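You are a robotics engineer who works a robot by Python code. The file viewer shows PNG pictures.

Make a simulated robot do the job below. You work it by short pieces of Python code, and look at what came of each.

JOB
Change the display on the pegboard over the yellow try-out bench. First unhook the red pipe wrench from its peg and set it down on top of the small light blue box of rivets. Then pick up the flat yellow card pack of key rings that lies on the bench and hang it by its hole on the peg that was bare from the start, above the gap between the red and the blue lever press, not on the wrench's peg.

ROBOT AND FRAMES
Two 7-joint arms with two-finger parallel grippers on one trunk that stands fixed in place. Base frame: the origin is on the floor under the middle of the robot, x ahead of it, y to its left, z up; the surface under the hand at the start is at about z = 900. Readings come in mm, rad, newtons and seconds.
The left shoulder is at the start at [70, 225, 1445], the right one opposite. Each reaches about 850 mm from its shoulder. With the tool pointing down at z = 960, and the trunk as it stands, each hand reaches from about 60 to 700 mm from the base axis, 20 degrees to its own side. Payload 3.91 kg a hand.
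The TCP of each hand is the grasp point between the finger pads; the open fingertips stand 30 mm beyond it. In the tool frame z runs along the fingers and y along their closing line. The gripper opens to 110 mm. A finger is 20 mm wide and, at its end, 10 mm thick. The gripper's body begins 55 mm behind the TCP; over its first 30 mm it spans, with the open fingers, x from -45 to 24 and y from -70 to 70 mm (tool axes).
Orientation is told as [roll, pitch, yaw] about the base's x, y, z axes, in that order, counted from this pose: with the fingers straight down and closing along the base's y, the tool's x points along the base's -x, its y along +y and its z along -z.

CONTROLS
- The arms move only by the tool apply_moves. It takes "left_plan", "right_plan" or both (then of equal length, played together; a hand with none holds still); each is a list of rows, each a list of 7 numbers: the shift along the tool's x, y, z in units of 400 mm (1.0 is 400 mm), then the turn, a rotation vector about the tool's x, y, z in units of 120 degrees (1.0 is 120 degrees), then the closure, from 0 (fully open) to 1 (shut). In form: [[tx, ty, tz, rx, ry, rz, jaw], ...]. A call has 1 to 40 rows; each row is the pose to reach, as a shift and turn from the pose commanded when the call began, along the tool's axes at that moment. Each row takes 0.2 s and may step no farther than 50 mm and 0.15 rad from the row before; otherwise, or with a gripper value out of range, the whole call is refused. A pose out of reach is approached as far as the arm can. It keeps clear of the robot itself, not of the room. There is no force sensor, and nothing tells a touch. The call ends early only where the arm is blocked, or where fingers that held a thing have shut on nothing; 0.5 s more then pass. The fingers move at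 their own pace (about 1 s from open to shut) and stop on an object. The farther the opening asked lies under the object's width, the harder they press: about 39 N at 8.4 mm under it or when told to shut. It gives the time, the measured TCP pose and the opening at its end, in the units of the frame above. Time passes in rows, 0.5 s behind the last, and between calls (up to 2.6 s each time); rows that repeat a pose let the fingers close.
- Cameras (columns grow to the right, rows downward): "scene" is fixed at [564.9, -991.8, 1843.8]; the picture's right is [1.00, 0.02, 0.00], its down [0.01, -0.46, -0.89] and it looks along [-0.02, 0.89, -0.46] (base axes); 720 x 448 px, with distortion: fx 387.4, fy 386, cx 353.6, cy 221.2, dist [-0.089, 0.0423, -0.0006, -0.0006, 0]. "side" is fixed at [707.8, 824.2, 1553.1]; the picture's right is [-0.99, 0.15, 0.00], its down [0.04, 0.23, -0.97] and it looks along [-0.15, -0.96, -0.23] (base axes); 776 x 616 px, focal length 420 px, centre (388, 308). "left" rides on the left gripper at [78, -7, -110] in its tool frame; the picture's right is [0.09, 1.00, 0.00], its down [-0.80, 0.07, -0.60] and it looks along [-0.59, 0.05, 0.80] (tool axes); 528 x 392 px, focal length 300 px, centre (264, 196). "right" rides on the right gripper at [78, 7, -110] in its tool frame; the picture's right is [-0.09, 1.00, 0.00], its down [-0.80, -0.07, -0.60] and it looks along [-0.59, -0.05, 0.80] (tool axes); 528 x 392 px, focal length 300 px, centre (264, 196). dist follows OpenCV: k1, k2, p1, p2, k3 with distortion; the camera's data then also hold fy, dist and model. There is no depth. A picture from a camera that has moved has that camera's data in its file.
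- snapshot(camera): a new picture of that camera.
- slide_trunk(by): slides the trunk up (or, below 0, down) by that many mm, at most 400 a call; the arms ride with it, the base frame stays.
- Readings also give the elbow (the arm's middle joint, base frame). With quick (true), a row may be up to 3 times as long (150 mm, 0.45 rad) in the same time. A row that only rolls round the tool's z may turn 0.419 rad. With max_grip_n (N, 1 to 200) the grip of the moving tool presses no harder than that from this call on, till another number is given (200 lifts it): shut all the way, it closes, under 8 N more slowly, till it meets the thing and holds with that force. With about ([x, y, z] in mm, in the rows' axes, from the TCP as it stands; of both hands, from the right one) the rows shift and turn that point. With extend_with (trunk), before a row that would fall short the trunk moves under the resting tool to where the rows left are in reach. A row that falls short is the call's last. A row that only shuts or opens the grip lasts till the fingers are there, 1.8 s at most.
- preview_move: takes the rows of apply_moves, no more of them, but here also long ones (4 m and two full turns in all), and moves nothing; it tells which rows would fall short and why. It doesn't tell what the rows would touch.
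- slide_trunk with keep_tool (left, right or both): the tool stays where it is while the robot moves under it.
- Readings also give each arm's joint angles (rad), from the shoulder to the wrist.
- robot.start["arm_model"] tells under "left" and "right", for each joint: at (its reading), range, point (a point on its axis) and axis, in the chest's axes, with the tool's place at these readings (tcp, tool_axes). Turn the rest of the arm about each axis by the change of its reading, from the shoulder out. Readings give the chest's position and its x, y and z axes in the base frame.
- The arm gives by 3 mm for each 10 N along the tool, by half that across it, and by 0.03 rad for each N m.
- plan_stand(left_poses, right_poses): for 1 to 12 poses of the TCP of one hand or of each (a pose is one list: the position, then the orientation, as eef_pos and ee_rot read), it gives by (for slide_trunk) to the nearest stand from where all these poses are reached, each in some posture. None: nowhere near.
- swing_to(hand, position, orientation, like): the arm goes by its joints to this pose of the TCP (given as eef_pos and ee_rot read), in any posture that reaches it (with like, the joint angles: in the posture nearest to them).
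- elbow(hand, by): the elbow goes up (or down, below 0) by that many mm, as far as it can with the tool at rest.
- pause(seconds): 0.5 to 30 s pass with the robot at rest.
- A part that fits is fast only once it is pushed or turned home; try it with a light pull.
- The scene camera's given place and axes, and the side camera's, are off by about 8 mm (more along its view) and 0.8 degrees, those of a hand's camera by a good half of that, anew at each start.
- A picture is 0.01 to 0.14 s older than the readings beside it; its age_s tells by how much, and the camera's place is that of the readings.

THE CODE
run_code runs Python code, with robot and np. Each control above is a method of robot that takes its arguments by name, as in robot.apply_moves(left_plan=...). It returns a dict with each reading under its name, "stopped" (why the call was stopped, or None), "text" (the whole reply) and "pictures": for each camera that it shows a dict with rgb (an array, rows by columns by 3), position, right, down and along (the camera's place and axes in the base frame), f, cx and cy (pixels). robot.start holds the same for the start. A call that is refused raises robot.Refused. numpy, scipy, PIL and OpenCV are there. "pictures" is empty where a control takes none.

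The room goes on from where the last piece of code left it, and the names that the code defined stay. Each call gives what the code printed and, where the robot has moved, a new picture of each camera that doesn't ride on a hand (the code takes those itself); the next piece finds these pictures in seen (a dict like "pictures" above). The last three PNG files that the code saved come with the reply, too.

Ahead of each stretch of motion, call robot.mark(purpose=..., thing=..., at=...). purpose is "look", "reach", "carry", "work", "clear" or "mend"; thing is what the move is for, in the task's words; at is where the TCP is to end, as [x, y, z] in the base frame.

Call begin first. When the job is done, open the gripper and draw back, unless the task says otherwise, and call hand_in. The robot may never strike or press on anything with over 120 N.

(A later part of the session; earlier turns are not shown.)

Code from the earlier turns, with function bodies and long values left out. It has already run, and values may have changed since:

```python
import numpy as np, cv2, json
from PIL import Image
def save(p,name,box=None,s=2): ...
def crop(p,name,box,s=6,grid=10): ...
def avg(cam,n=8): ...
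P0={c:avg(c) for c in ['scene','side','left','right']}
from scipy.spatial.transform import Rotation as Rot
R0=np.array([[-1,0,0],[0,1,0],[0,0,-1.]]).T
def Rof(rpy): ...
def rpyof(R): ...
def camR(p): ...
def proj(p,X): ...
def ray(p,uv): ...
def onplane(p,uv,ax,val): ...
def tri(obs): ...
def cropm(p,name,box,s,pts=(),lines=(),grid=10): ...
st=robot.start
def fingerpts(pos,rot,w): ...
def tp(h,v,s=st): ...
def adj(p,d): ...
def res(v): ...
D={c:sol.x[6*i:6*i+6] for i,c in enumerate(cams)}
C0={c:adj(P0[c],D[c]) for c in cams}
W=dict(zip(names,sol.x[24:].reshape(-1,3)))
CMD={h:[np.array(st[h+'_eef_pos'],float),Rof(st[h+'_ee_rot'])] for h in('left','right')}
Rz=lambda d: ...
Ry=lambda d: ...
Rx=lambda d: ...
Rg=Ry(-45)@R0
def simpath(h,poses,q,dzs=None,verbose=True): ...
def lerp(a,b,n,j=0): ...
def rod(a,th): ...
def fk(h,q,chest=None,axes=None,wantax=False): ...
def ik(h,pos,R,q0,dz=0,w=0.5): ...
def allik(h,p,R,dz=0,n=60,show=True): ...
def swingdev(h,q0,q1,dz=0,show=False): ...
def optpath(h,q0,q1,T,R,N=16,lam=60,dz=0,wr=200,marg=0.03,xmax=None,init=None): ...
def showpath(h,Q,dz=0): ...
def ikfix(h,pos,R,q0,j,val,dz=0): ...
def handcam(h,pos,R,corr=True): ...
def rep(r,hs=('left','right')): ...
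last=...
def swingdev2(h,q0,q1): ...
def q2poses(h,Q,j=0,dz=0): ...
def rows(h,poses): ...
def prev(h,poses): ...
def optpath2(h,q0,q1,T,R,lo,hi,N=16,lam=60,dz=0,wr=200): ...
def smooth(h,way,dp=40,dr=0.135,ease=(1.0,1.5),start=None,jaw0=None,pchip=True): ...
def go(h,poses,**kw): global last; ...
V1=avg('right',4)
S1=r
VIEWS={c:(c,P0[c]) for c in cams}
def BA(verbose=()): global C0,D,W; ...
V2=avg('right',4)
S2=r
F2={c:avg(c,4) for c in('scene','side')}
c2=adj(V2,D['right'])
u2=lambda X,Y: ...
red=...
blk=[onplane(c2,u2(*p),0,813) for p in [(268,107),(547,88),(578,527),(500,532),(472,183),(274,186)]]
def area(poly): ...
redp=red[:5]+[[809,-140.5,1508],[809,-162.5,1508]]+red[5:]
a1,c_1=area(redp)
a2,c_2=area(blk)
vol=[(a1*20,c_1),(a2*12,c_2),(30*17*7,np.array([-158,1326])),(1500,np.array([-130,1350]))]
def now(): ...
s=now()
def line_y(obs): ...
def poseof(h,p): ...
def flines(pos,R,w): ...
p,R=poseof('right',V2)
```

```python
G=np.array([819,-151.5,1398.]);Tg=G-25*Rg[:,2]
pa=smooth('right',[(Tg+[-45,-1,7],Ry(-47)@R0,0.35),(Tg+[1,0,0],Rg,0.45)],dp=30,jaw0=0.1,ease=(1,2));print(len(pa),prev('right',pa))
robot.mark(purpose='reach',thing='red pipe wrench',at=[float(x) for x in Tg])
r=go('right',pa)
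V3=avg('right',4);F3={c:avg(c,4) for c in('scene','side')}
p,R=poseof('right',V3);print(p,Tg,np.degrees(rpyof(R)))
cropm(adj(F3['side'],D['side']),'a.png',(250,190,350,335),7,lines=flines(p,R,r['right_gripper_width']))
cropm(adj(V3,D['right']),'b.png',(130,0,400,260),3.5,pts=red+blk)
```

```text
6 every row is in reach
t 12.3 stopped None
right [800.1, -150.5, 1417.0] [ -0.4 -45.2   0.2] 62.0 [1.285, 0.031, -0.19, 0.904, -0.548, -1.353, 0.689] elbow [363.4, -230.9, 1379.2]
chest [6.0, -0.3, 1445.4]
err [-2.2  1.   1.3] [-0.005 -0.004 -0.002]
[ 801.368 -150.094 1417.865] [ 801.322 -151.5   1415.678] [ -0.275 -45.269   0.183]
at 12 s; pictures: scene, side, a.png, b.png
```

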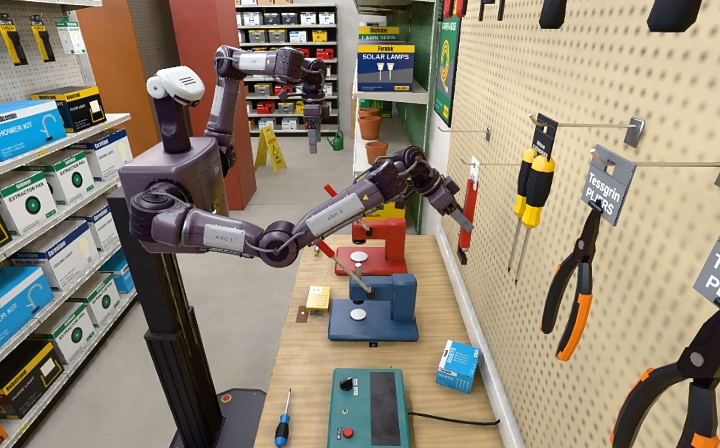

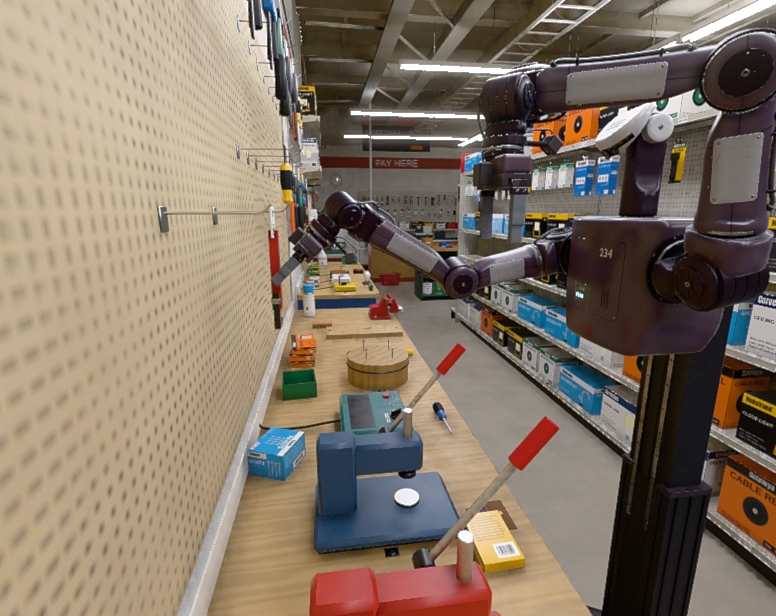

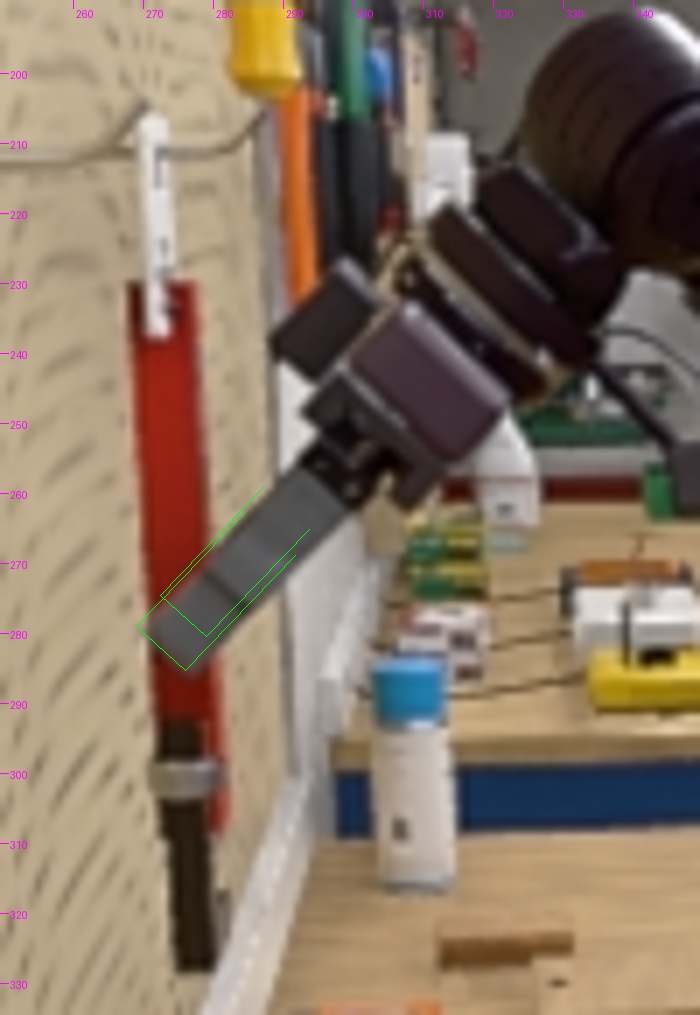

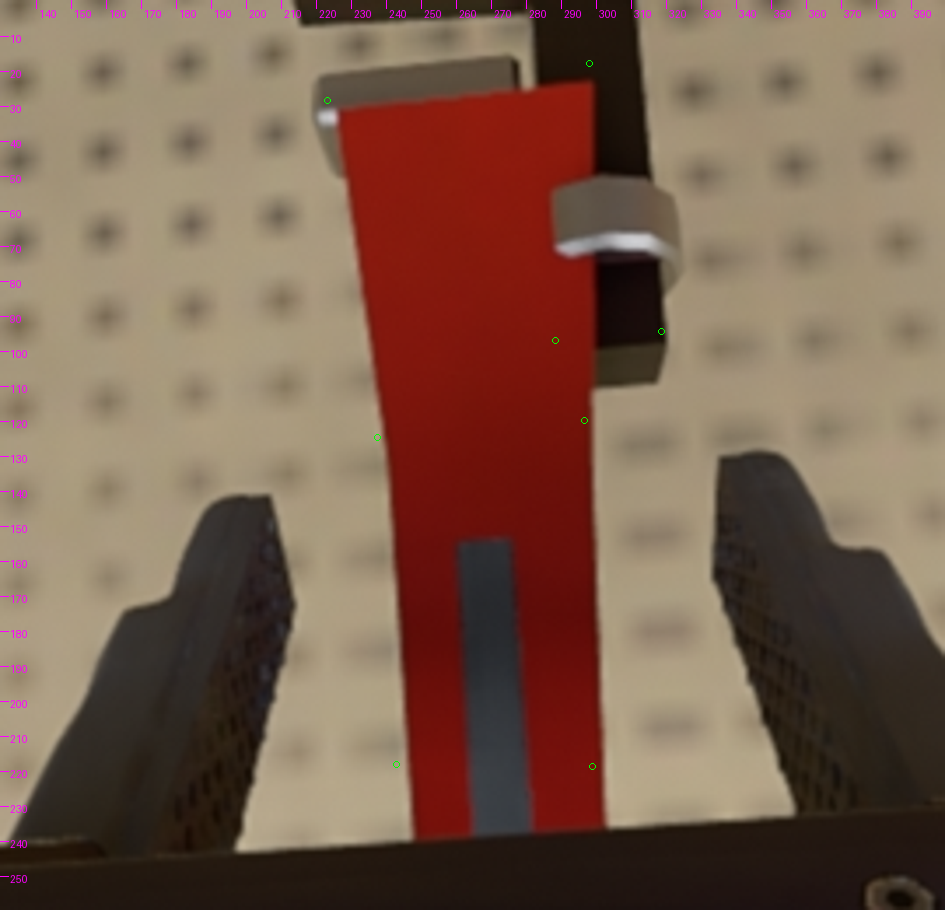

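```python
r=go('right',[(CMD['right'][0],CMD['right'][1],1.0)])
V4=avg('right',4);F4={c:avg(c,4) for c in('scene','side')}
p,R=poseof('right',V4);print(p,np.degrees(rpyof(R)));GRASP=(p,R)
cropm(adj(F4['side'],D['side']),'a.png',(250,190,350,335),7)
cropm(adj(V4,D['right']),'b.png',(130,0,400,260),3.5,pts=red+blk)
```

```text
t 13.6 stopped None
right [799.7, -150.3, 1417.2] [ -0.3 -45.1   0.1] 32.1 [1.285, 0.031, -0.192, 0.904, -0.545, -1.354, 0.689] elbow [362.7, -229.3, 1379.6]
chest [5.6, -0.3, 1445.4]
err [-2.6  1.2  1.5] [-0.004 -0.003 -0.003]
[ 800.361 -149.312 1418.207] [ -0.297 -45.286   0.107]
at 14 s; pictures: scene, side, a.png, b.png
```

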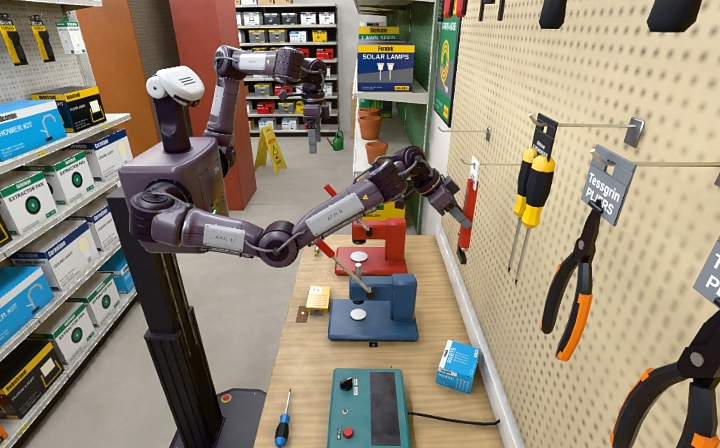

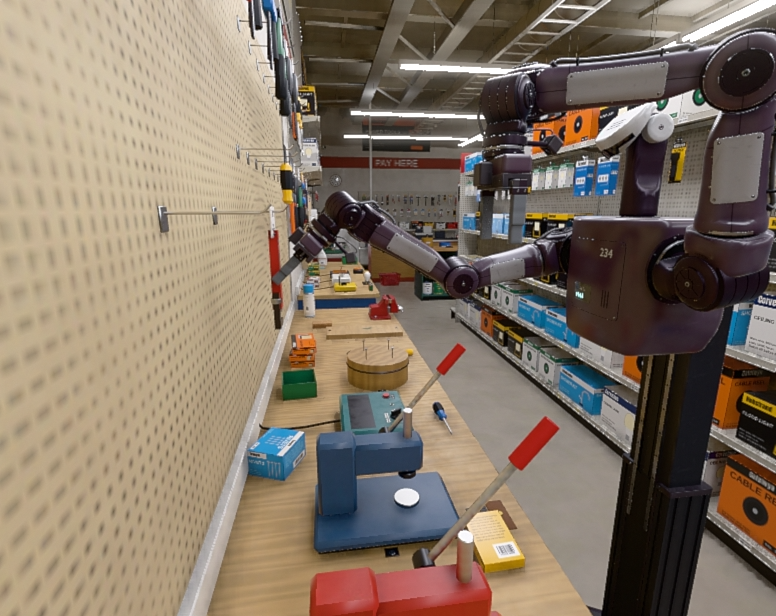

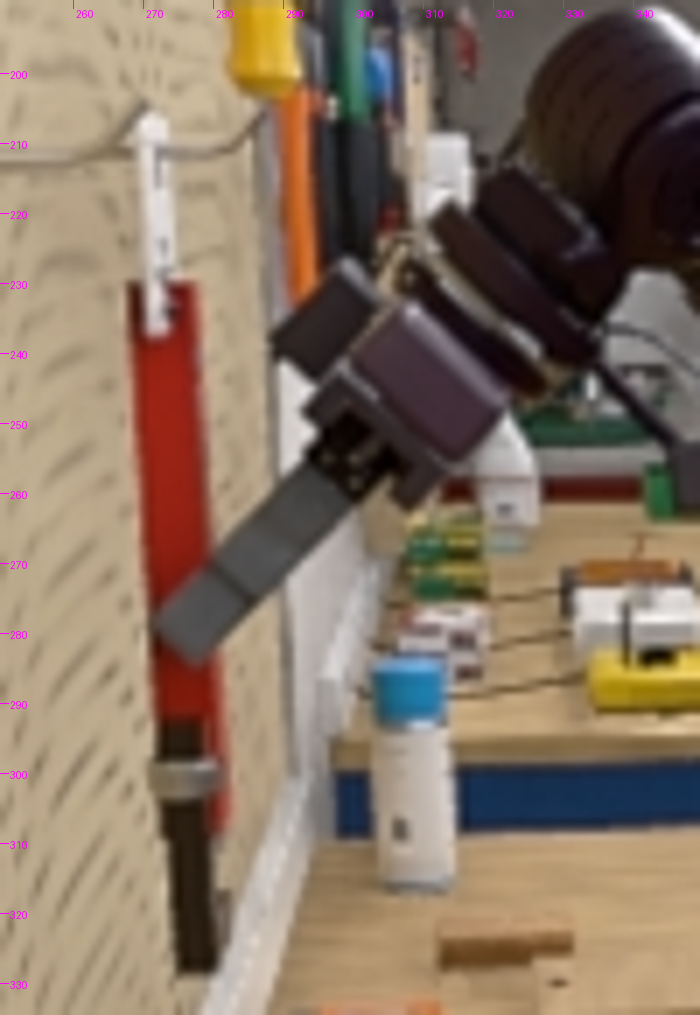

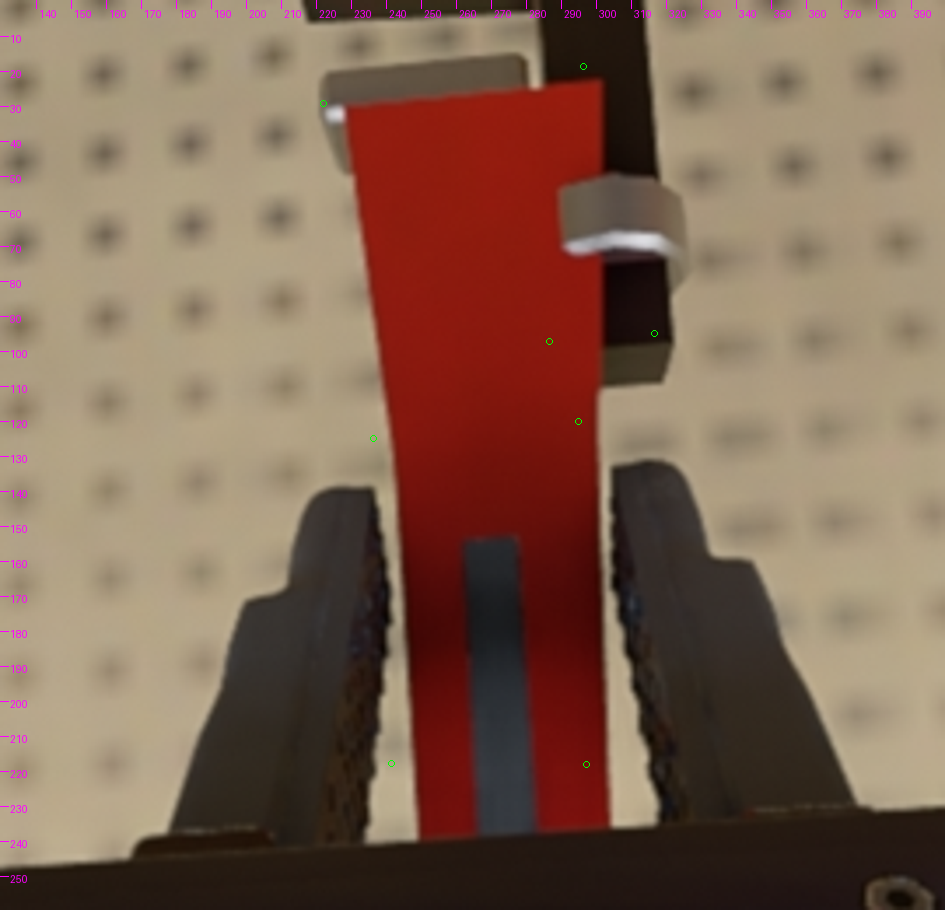

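```python
U0=CMD['right'][0].copy();RU=CMD['right'][1].copy()
robot.mark(purpose='carry',thing='red pipe wrench',at=[811.,-211.,998.])
r=go('right',[(U0+[dx,0,dz],RU,1.0) for dx,dz in[(-2,4),(-8,6.5),(-15,7.5),(-19,8)]])
V5=avg('right',4);F5={c:avg(c,4) for c in('scene','side')}
p,R=poseof('right',V5);print(p-GRASP[0],np.degrees(rpyof(R)))
cropm(adj(F5['side'],D['side']),'a.png',(250,190,350,335),7)
cropm(adj(F5['scene'],D['scene']),'c.png',(445,145,495,195),16)
cropm(adj(V5,D['right']),'b.png',(130,0,400,260),3.5)
```

```text
t 14.7 stopped None
right [781.2, -151.4, 1424.0] [ -0.3 -44.8  -0.1] 32.1 [1.236, 0.017, -0.138, 1.023, -0.592, -1.445, 0.705] elbow [361.8, -228.2, 1365.6]
chest [7.5, -0.7, 1445.7]
err [-2.1  0.1  0.3] [-0.004  0.003 -0.005]
[-19.886  -2.725   6.504] [ -0.296 -44.771   0.139]
at 15 s; pictures: scene, side, a.png, c.png, b.png
```

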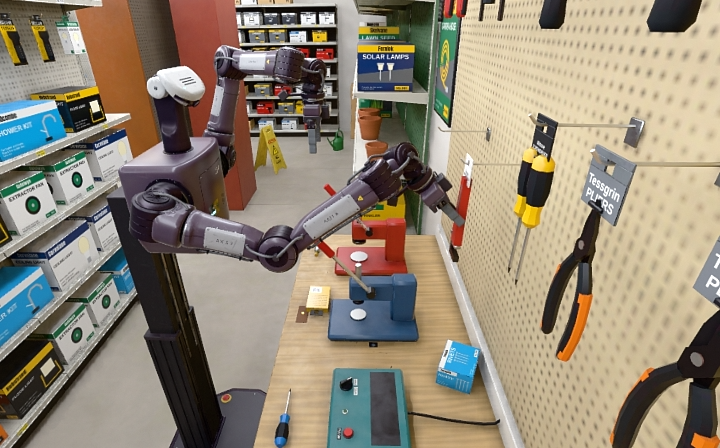

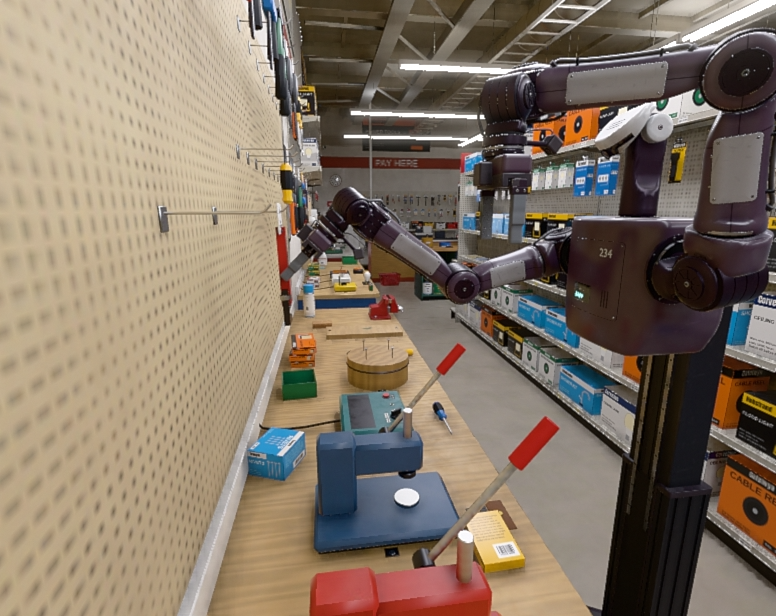

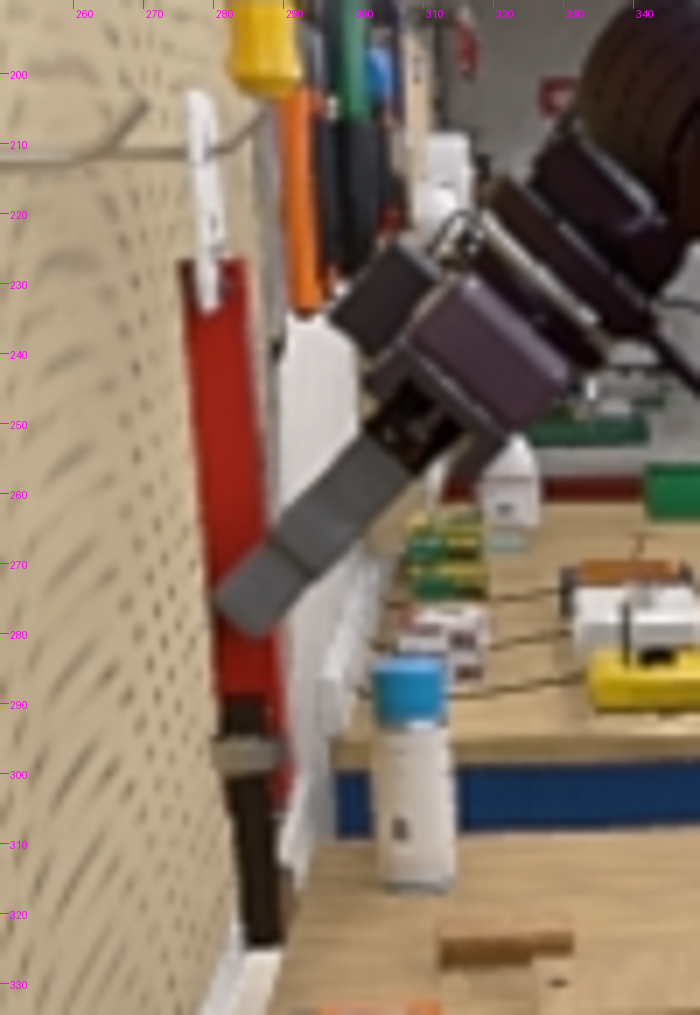

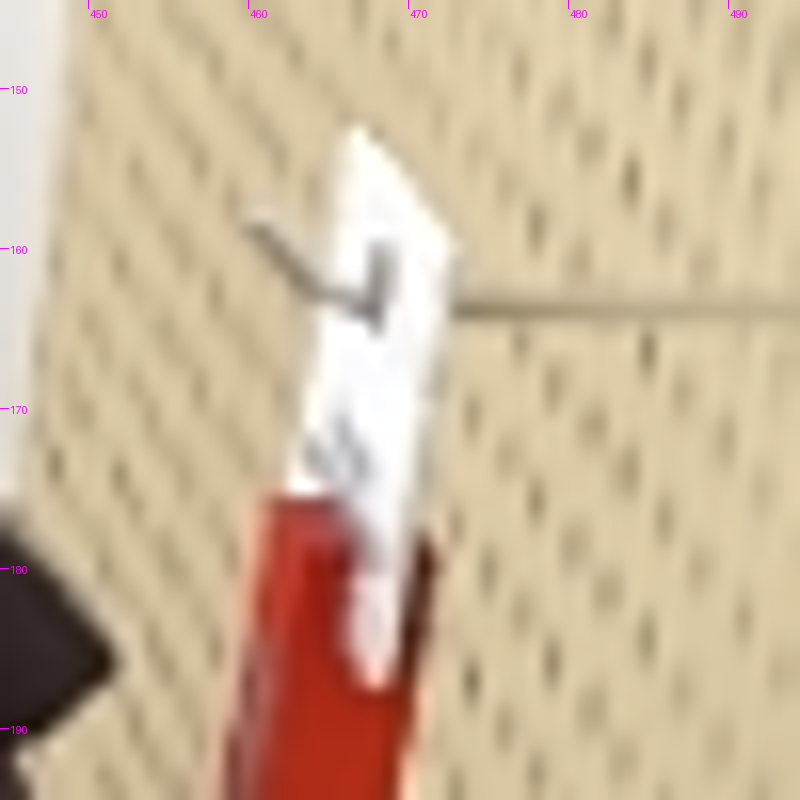

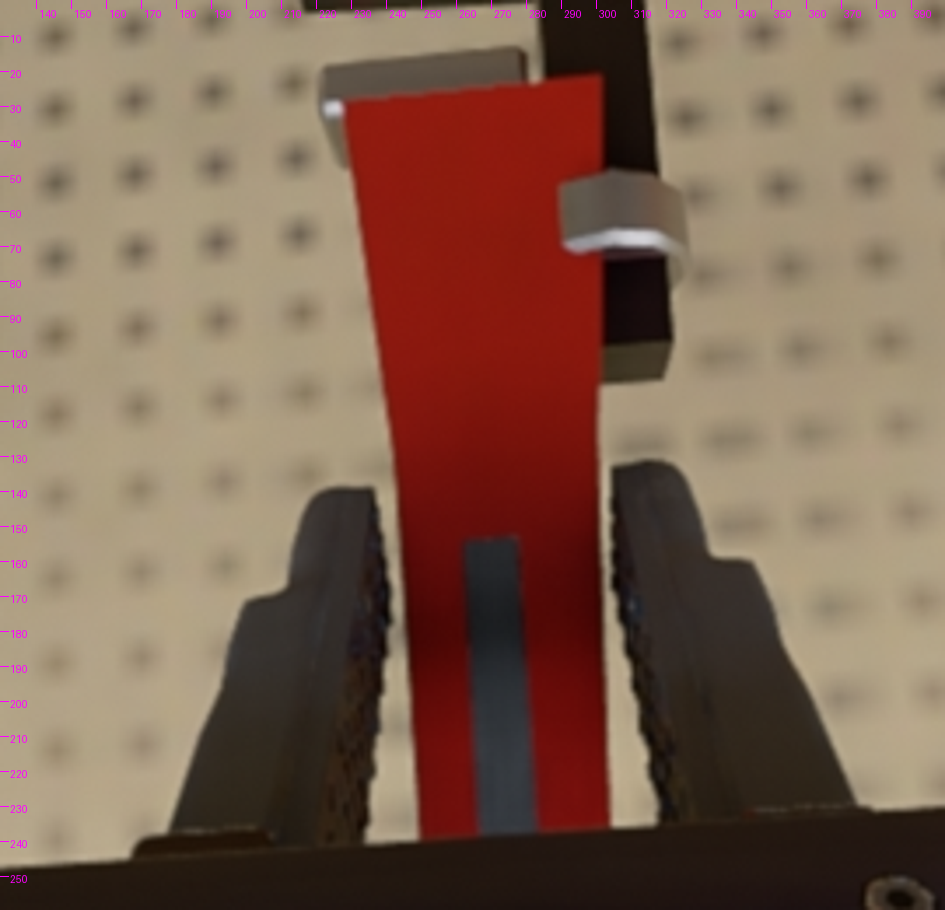

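```python
U1=CMD['right'][0].copy()
robot.mark(purpose='carry',thing='red pipe wrench',at=[811.,-211.,998.])
r=go('right',[(U1+[dx,1,dz],RU,1.0) for dx,dz in[(-5,0.3),(-10,2.6),(-14.3,7),(-18.5,12),(-24,17),(-33,21),(-44,21)]])
V6=avg('right',4);F6={c:avg(c,4) for c in('scene','side')}
p,R=poseof('right',V6);print(p-GRASP[0],np.degrees(rpyof(R)))
cropm(adj(F6['side'],D['side']),'a.png',(260,180,360,325),7)
cropm(adj(V6,D['right']),'b.png',(130,0,400,260),3.5)
```

```text
t 16.8 stopped None
right [737.9, -151.1, 1445.3] [ -0.3 -45.    0.1] 31.4 [1.154, -0.045, -0.03, 1.253, -0.661, -1.63, 0.703] elbow [349.7, -214.4, 1341.4]
chest [8.5, 0.5, 1444.6]
err [-1.4 -0.6  0.6] [-0.004  0.    -0.003]
[-61.755  -1.044  28.217] [ -0.242 -45.081   0.216]
at 17 s; pictures: scene, side, a.png, b.png
```

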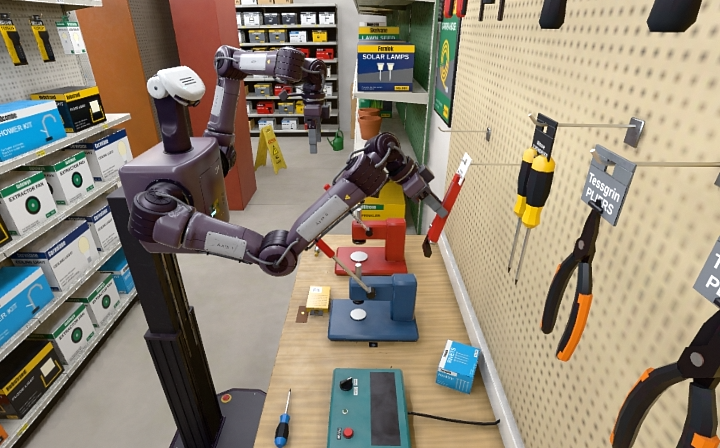

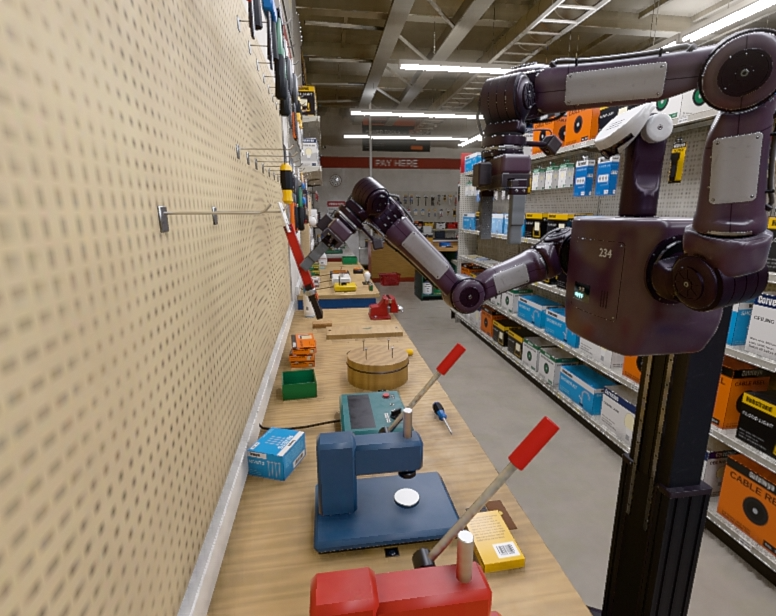

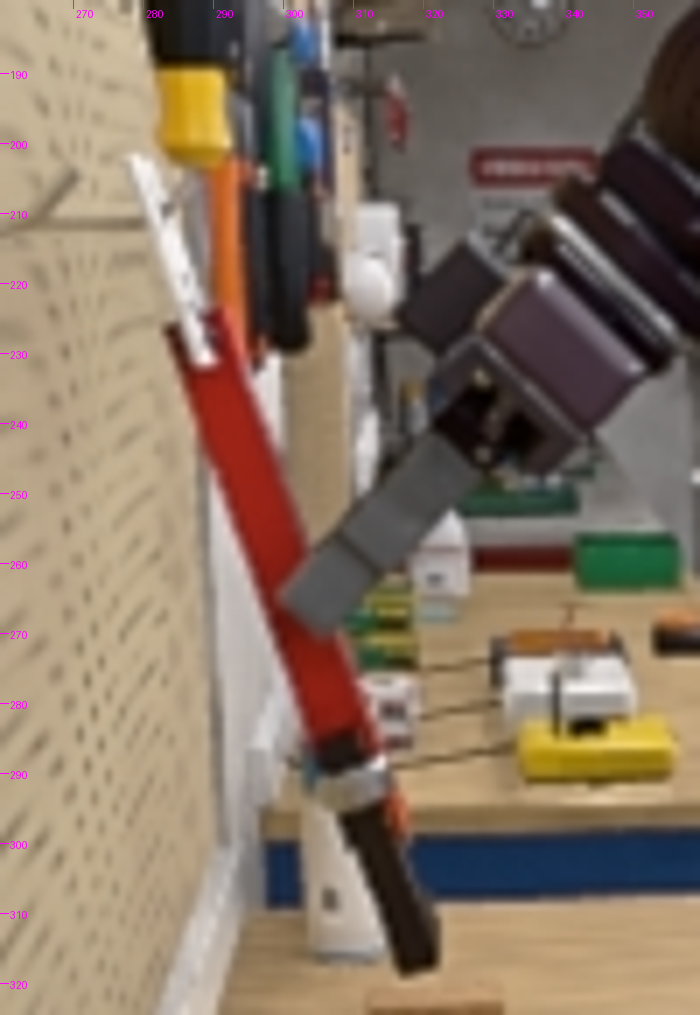

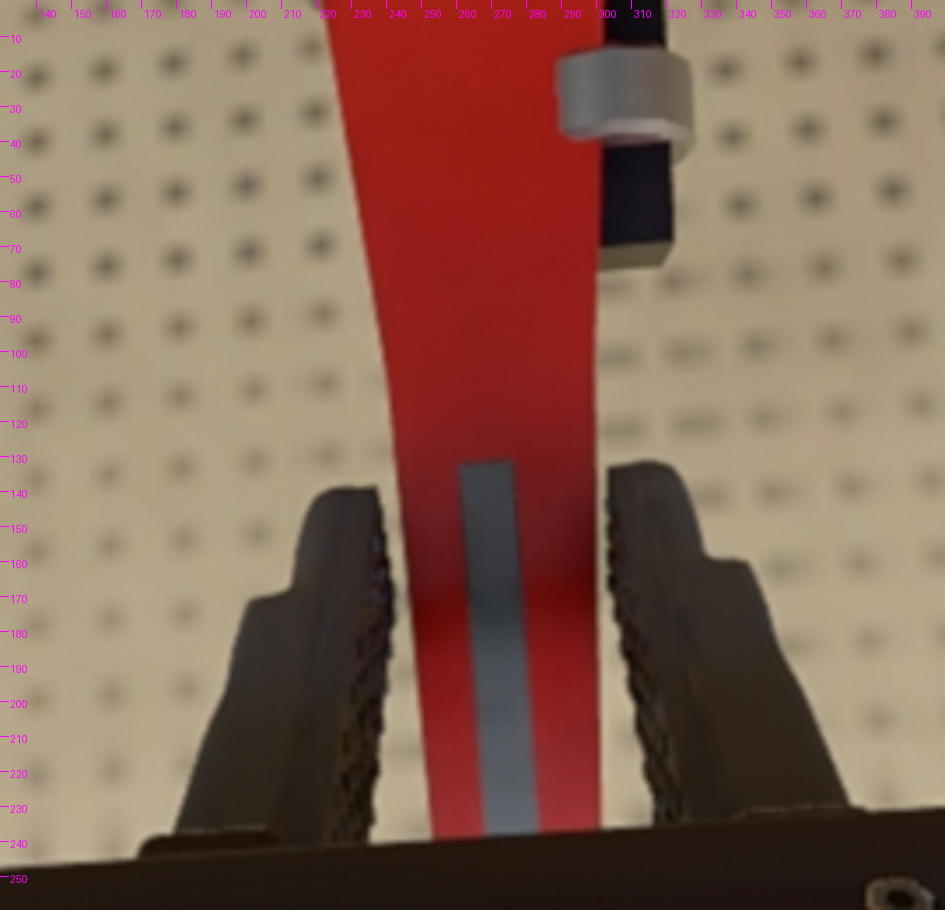

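```python
cs=adj(F6['side'],D['side']);cc=adj(F6['scene'],D['scene'])
PEG=np.array([(935,1546.5),(808.5,1546.5),(802.3,1547),(797.3,1548.4),(793.3,1551.1),(789.2,1555.8),(785.3,1560.4)])
def peglines(y): 
    P=[np.array([x,y,z]) for x,z in PEG];return list(zip(P[:-1],P[1:]))
cropm(cs,'a.png',(270,195,340,325),8,lines=flines(p,R,31.4)+peglines(-150))
ims=[cropm(adj(F['scene'],D['scene']),'c.png',(450,148,482,192),14,grid=5) for F in (F4,F5,F6)]
def cat(ims,name):
    o=Image.new('RGB',(sum(i.width for i in ims),max(i.height for i in ims)));x=0
    for i in ims: o.paste(i,(x,0));x+=i.width
    o.save(name)
cat(ims,'c.png')
ims=[cropm(adj(F['side'],D['side']),'b.png',(264,198,294,240),15,grid=5) for F in (F4,F5,F6)];cat(ims,'b.png')
```

```text
at 17 s; pictures: a.png, c.png, b.png
```

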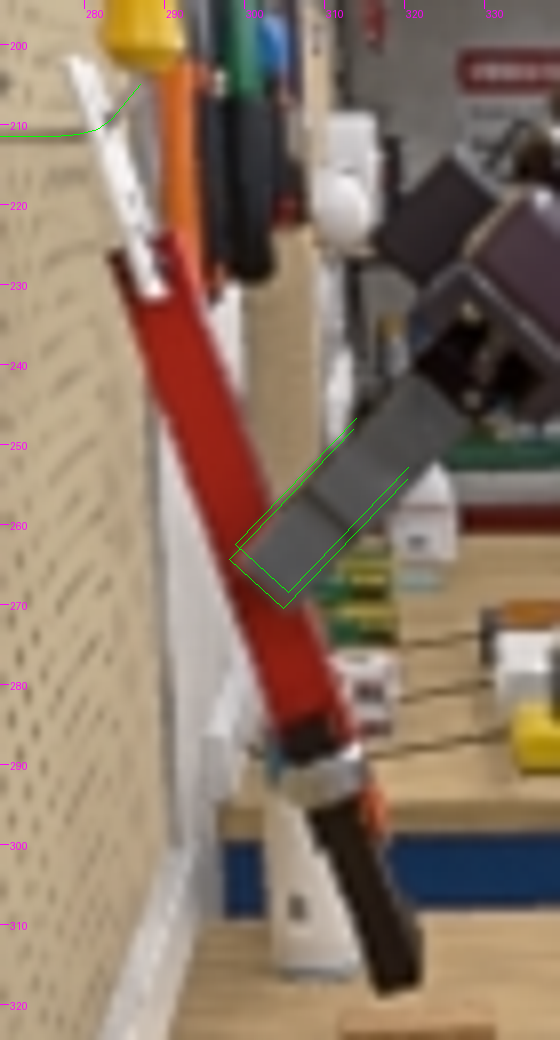

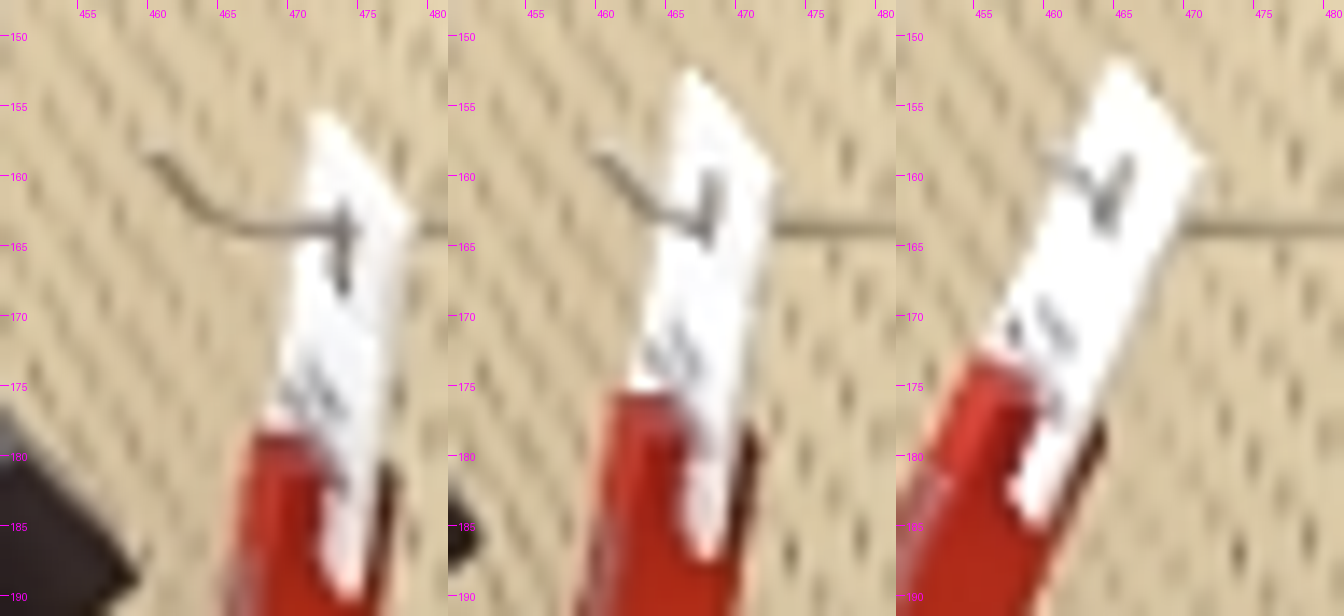

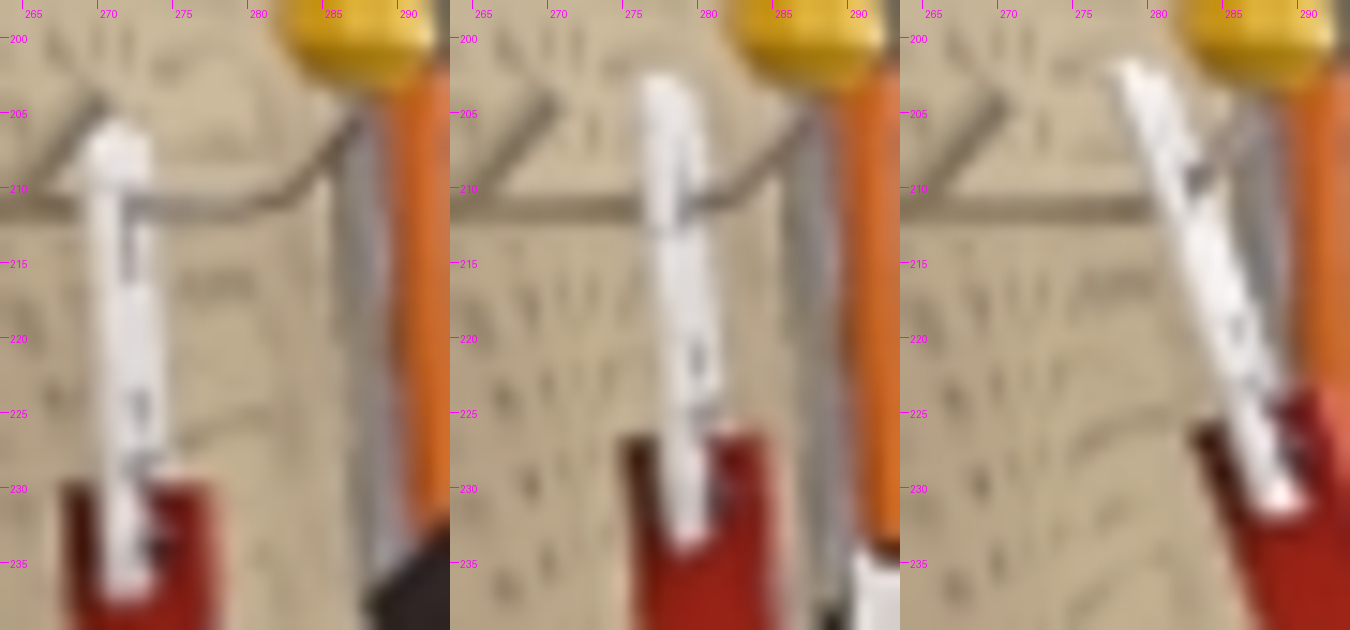

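```python
U2=CMD['right'][0].copy()
robot.mark(purpose='mend',thing='red pipe wrench',at=[float(x) for x in U2+[-30,0,18]])
r=go('right',[(U2+[dx,0,dz],RU,1.0) for dx,dz in[(-3.5,-0.3),(-7,2.8),(-11,7.4)]])
V7=avg('right',4);F7={c:avg(c,4) for c in('scene','side')}
p7,R7=poseof('right',V7);print(p7-p,np.degrees(rpyof(R7)))
cat([cropm(adj(F['scene'],D['scene']),'c.png',(445,143,477,187),14,grid=5) for F in (F6,F7)],'c.png')
cat([cropm(adj(F['side'],D['side']),'b.png',(270,193,300,235),15,grid=5) for F in (F6,F7)],'b.png')
cat([cropm(adj(V,D['right']),'a.png',(180,0,360,260),3) for V in (V6,V7)],'a.png')
```

```text
t 18.5 stopped None
right [726.6, -149.3, 1453.4] [ -0.4 -45.    0.1] 31.4 [1.141, -0.068, -0.009, 1.3, -0.67, -1.677, 0.696] elbow [352.3, -205.1, 1338.4]
chest [8.1, 0.7, 1444.6]
err [-1.7  1.2  1.3] [-0.005  0.    -0.004]
[-11.943   1.218   8.435] [ -0.332 -45.005   0.168]
at 19 s; pictures: scene, side, c.png, b.png, a.png
```

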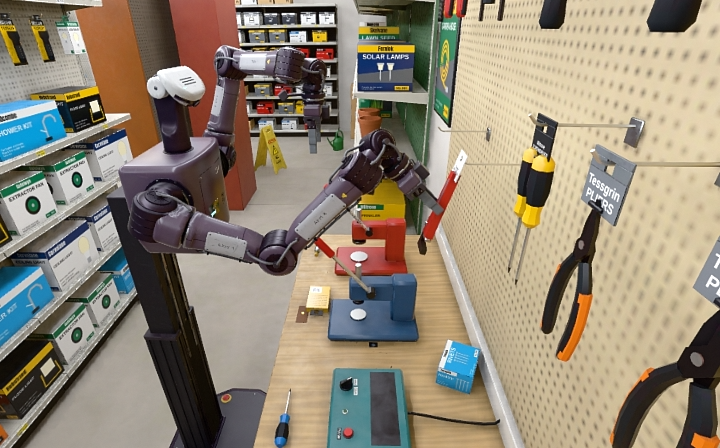

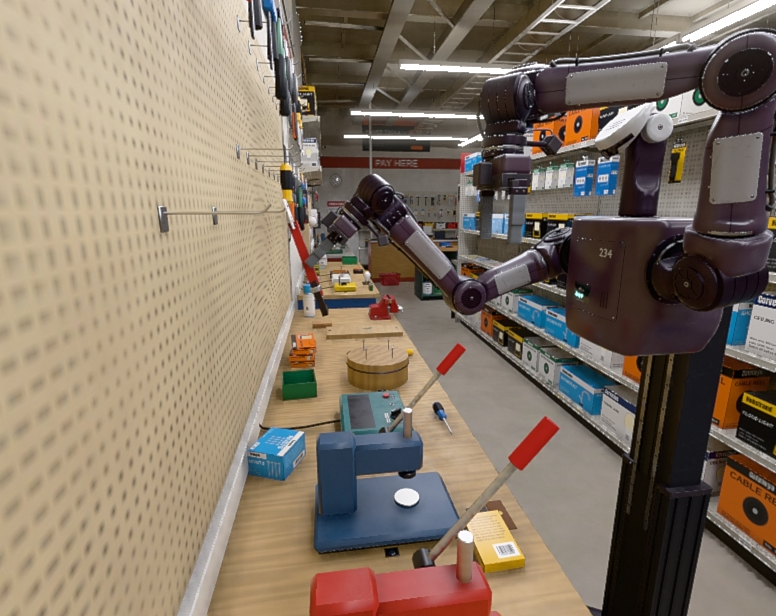

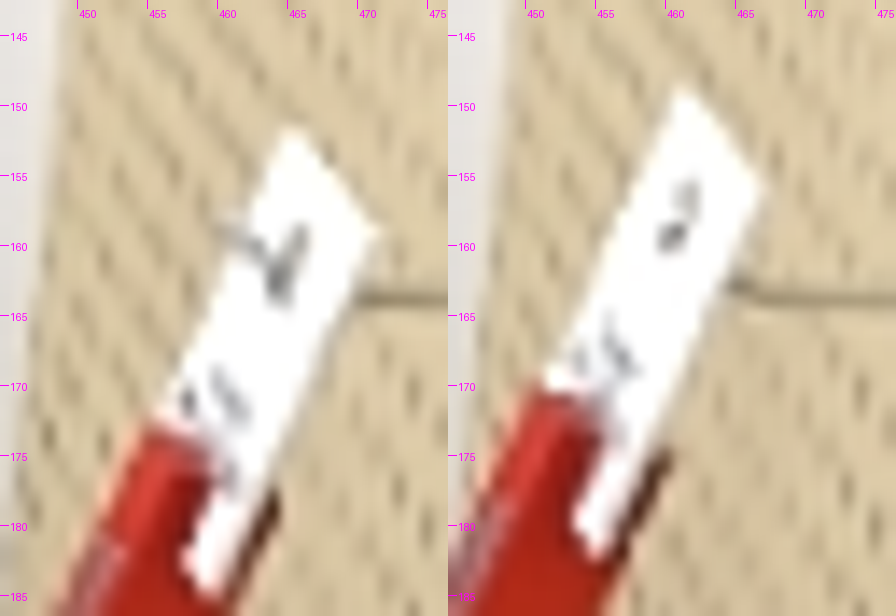

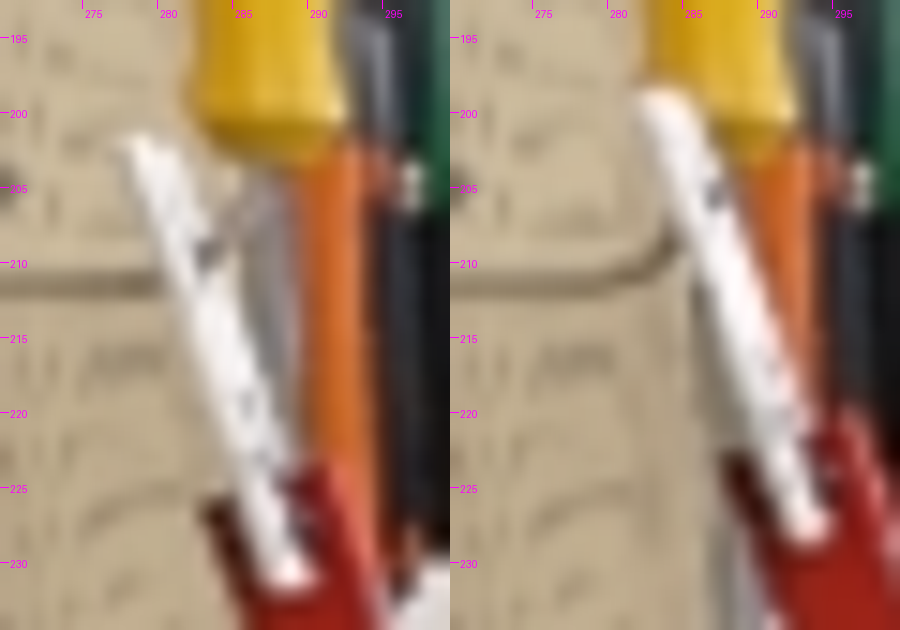

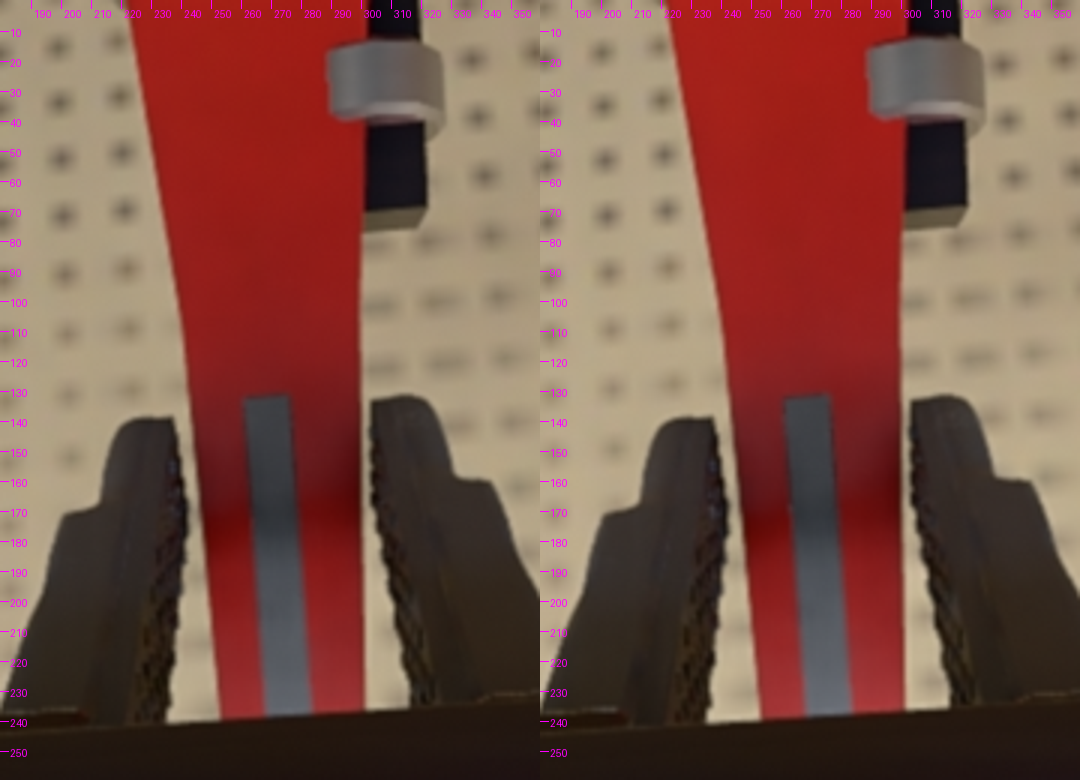

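```python
p6,R6=poseof('right',V6);cs=adj(F6['side'],D['side'])
tb=onplane(cs,(283,226.6),1,-141);tf=onplane(cs,(290.7,223.7),1,-145);he=onplane(cs,(319.2,318.3),1,-126)
top=(tb+tf)/2;print(tb,tf,he,np.linalg.norm((top-he)[[0,2]]))
tilt=np.degrees(np.arctan2(top[0]-he[0],top[2]-he[2]));print('tilt',tilt)
# wrench model in its hanging coordinates, relative to the balance point
COM0=np.array([818.8,-149.5,1393.])
out_red=[(-169.8,1334),(-132.4,1333),(-137,1385),(-141,1508),(-163,1508),(-165,1385)]
out_blk=[(-177.4,1289),(-125.3,1289),(-125.2,1371),(-140,1371),(-140.5,1306),(-177.4,1305)]
out_tag=[(-176.9,1494),(-122.8,1494),(-122.8,1559),(-176.9,1559)]
def wlines(c,Rw):
    L=[]
    for o,hx in((out_red,10),(out_blk,6.3),(out_tag,0)):
        for sx in(-1,1):
            P=[c+Rw@np.array([sx*hx,y-COM0[1],z-COM0[2]]) for y,z in o];L+=list(zip(P,P[1:]+P[:1]))
    return L
Rw=Ry(tilt);ax=Rw[:,2];c=(top-115*ax+he+104*ax)/2;c[1]=p6[1]+1.5
print('COM',c);cW=R6.T@(c-p6);RW=R6.T@Rw;print('COM in tool',cW)
for x in(-10,10): print('finger corner in wrench frame',Rw.T@(p6+R6@np.array([x,0,30])-c))
cropm(cs,'a.png',(270,195,340,325),8,lines=wlines(c,Rw))
cropm(adj(V6,D['right']),'b.png',(180,0,360,260),3,lines=wlines(c,Rw))
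BOX=np.array([W['box'+k] for k in 'ABCD']);BC=BOX.mean(0);print(BC)
e1=(BOX[0]+BOX[1]-BOX[2]-BOX[3]);e1/=np.linalg.norm(e1);e2=np.cross(e1,[0,0,1])
def setpose(com,phi,res=0):
    Rw=Rz(phi)@Ry(-res)@np.array([[0,0,-1.],[0,-1,0],[-1,0,0]])
    R=Rw@RW.T;return np.array(com)-R@cW,R,Rw
for com,phi in [((824,-202,981),15),((826,-202,981),20),((828,-200,981),25),((830,-200,981),30)]:
    T,R,Rw_=setpose(com,phi)
    xs=max(a[0] for a,b in wlines(np.array(com),Rw_))
    print(com,phi,T.round(1),np.degrees(rpyof(R)).round(1),'maxx',xs.round(1),'box',(np.array(com)-BC)@e1,(np.array(com)-BC)@e2,robot.plan_stand(right_poses=[list(T)+list(rpyof(R))])['text'])
    for dz in(-230,-270,-310):
        q,e,pts=ik('right',T+5.8*R[:,0],R,np.array([1.25,-.1,.4,.6,-.1,-1.3,2.7]),dz);print('   ',dz,q.round(2),e.round(1),pts[3].round())
for S in(S1,S2,last):
    pp,RR,_=fk('right',S['right_joint angles'],S['chest position'],S['chest axes']);d=np.array(S['right_eef_pos'])-pp;print(d,RR.T@d)
```

```text
[ 795.626 -141.    1514.638] [ 779.195 -145.    1520.581] [ 725.548 -126.    1309.248] 217.35073144971668
tilt 16.536252868322848
COM [ 754.914 -148.856 1408.156]
COM in tool [15.579  1.602 38.566]
finger corner in wrench frame [ 4.623 -1.52  26.58 ]
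finger corner in wrench frame [-4.884 -1.573  8.985]
[ 847.912 -193.589  971.648]
(824, -202, 981) 15 [ 792.7 -208.8 1007.5] [  -0.    28.4 -164.8] maxx 930.7 box -17.244437260759444 -18.620997145600896 by: None
    -230 [ 1.18 -0.05  0.15  0.61  0.04 -1.32  2.78] 0.0 [ 355. -214. 1119.]
    -270 [ 1.24 -0.05  0.14  0.63  0.03 -1.38  2.8 ] 0.0 [ 360. -215. 1095.]
    -310 [ 1.31 -0.04  0.14  0.61  0.03 -1.44  2.82] 0.0 [ 365. -216. 1076.]
(826, -202, 981) 20 [ 795.4 -211.5 1007.5] [  -0.    28.4 -159.8] maxx 932.0 box -16.45192169694355 -16.784745748950908 by: None
    -230 [ 1.22 -0.03  0.2   0.54 -0.02 -1.3   2.73] 0.0 [ 359. -219. 1130.]
    -270 [ 1.28 -0.03  0.19  0.56 -0.02 -1.37  2.74] 0.0 [ 363. -220. 1106.]
    -310 [ 1.35 -0.03  0.19  0.54 -0.02 -1.42  2.76] 0.0 [ 367. -221. 1087.]
(828, -200, 981) 25 [ 798.3 -212.2 1007.5] [  -0.    28.4 -154.8] maxx 932.5 box -13.823154736477669 -15.741009916116816 by: None
    -230 [ 1.28 -0.01  0.24  0.44 -0.07 -1.28  2.66] 0.0 [ 363. -226. 1146.]
    -270 [ 1.33 -0.01  0.23  0.46 -0.07 -1.35  2.68] 0.0 [ 366. -225. 1121.]
    -310 [ 1.4  -0.01  0.23  0.43 -0.06 -1.4   2.69] 0.0 [ 369. -227. 1104.]
(830, -200, 981) 30 [ 801.5 -214.7 1007.5] [  -0.    28.4 -149.8] maxx 932.2 box -13.030639172661772 -13.904758519466828 by: None
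    -230 [ 1.38  0.02  0.28  0.25 -0.07 -1.22  2.56] 0.0 [ 368. -237. 1177.]
    -270 [ 1.42  0.02  0.27  0.29 -0.08 -1.3   2.59] 0.0 [ 369. -235. 1148.]
    -310 [ 1.51  0.02  0.27  0.23 -0.06 -1.33  2.58] 0.0 [ 370. -237. 1136.]
[ 4.958 -1.611 -2.058] [ 2.89  -3.208  3.573]
[ 5.635 -1.385 -2.12 ] [-1.433 -1.741  5.752]
[ 4.565 -2.718 -0.614] [-2.78  -2.708  3.68 ]
at 19 s; pictures: scene, side, a.png, b.png
```

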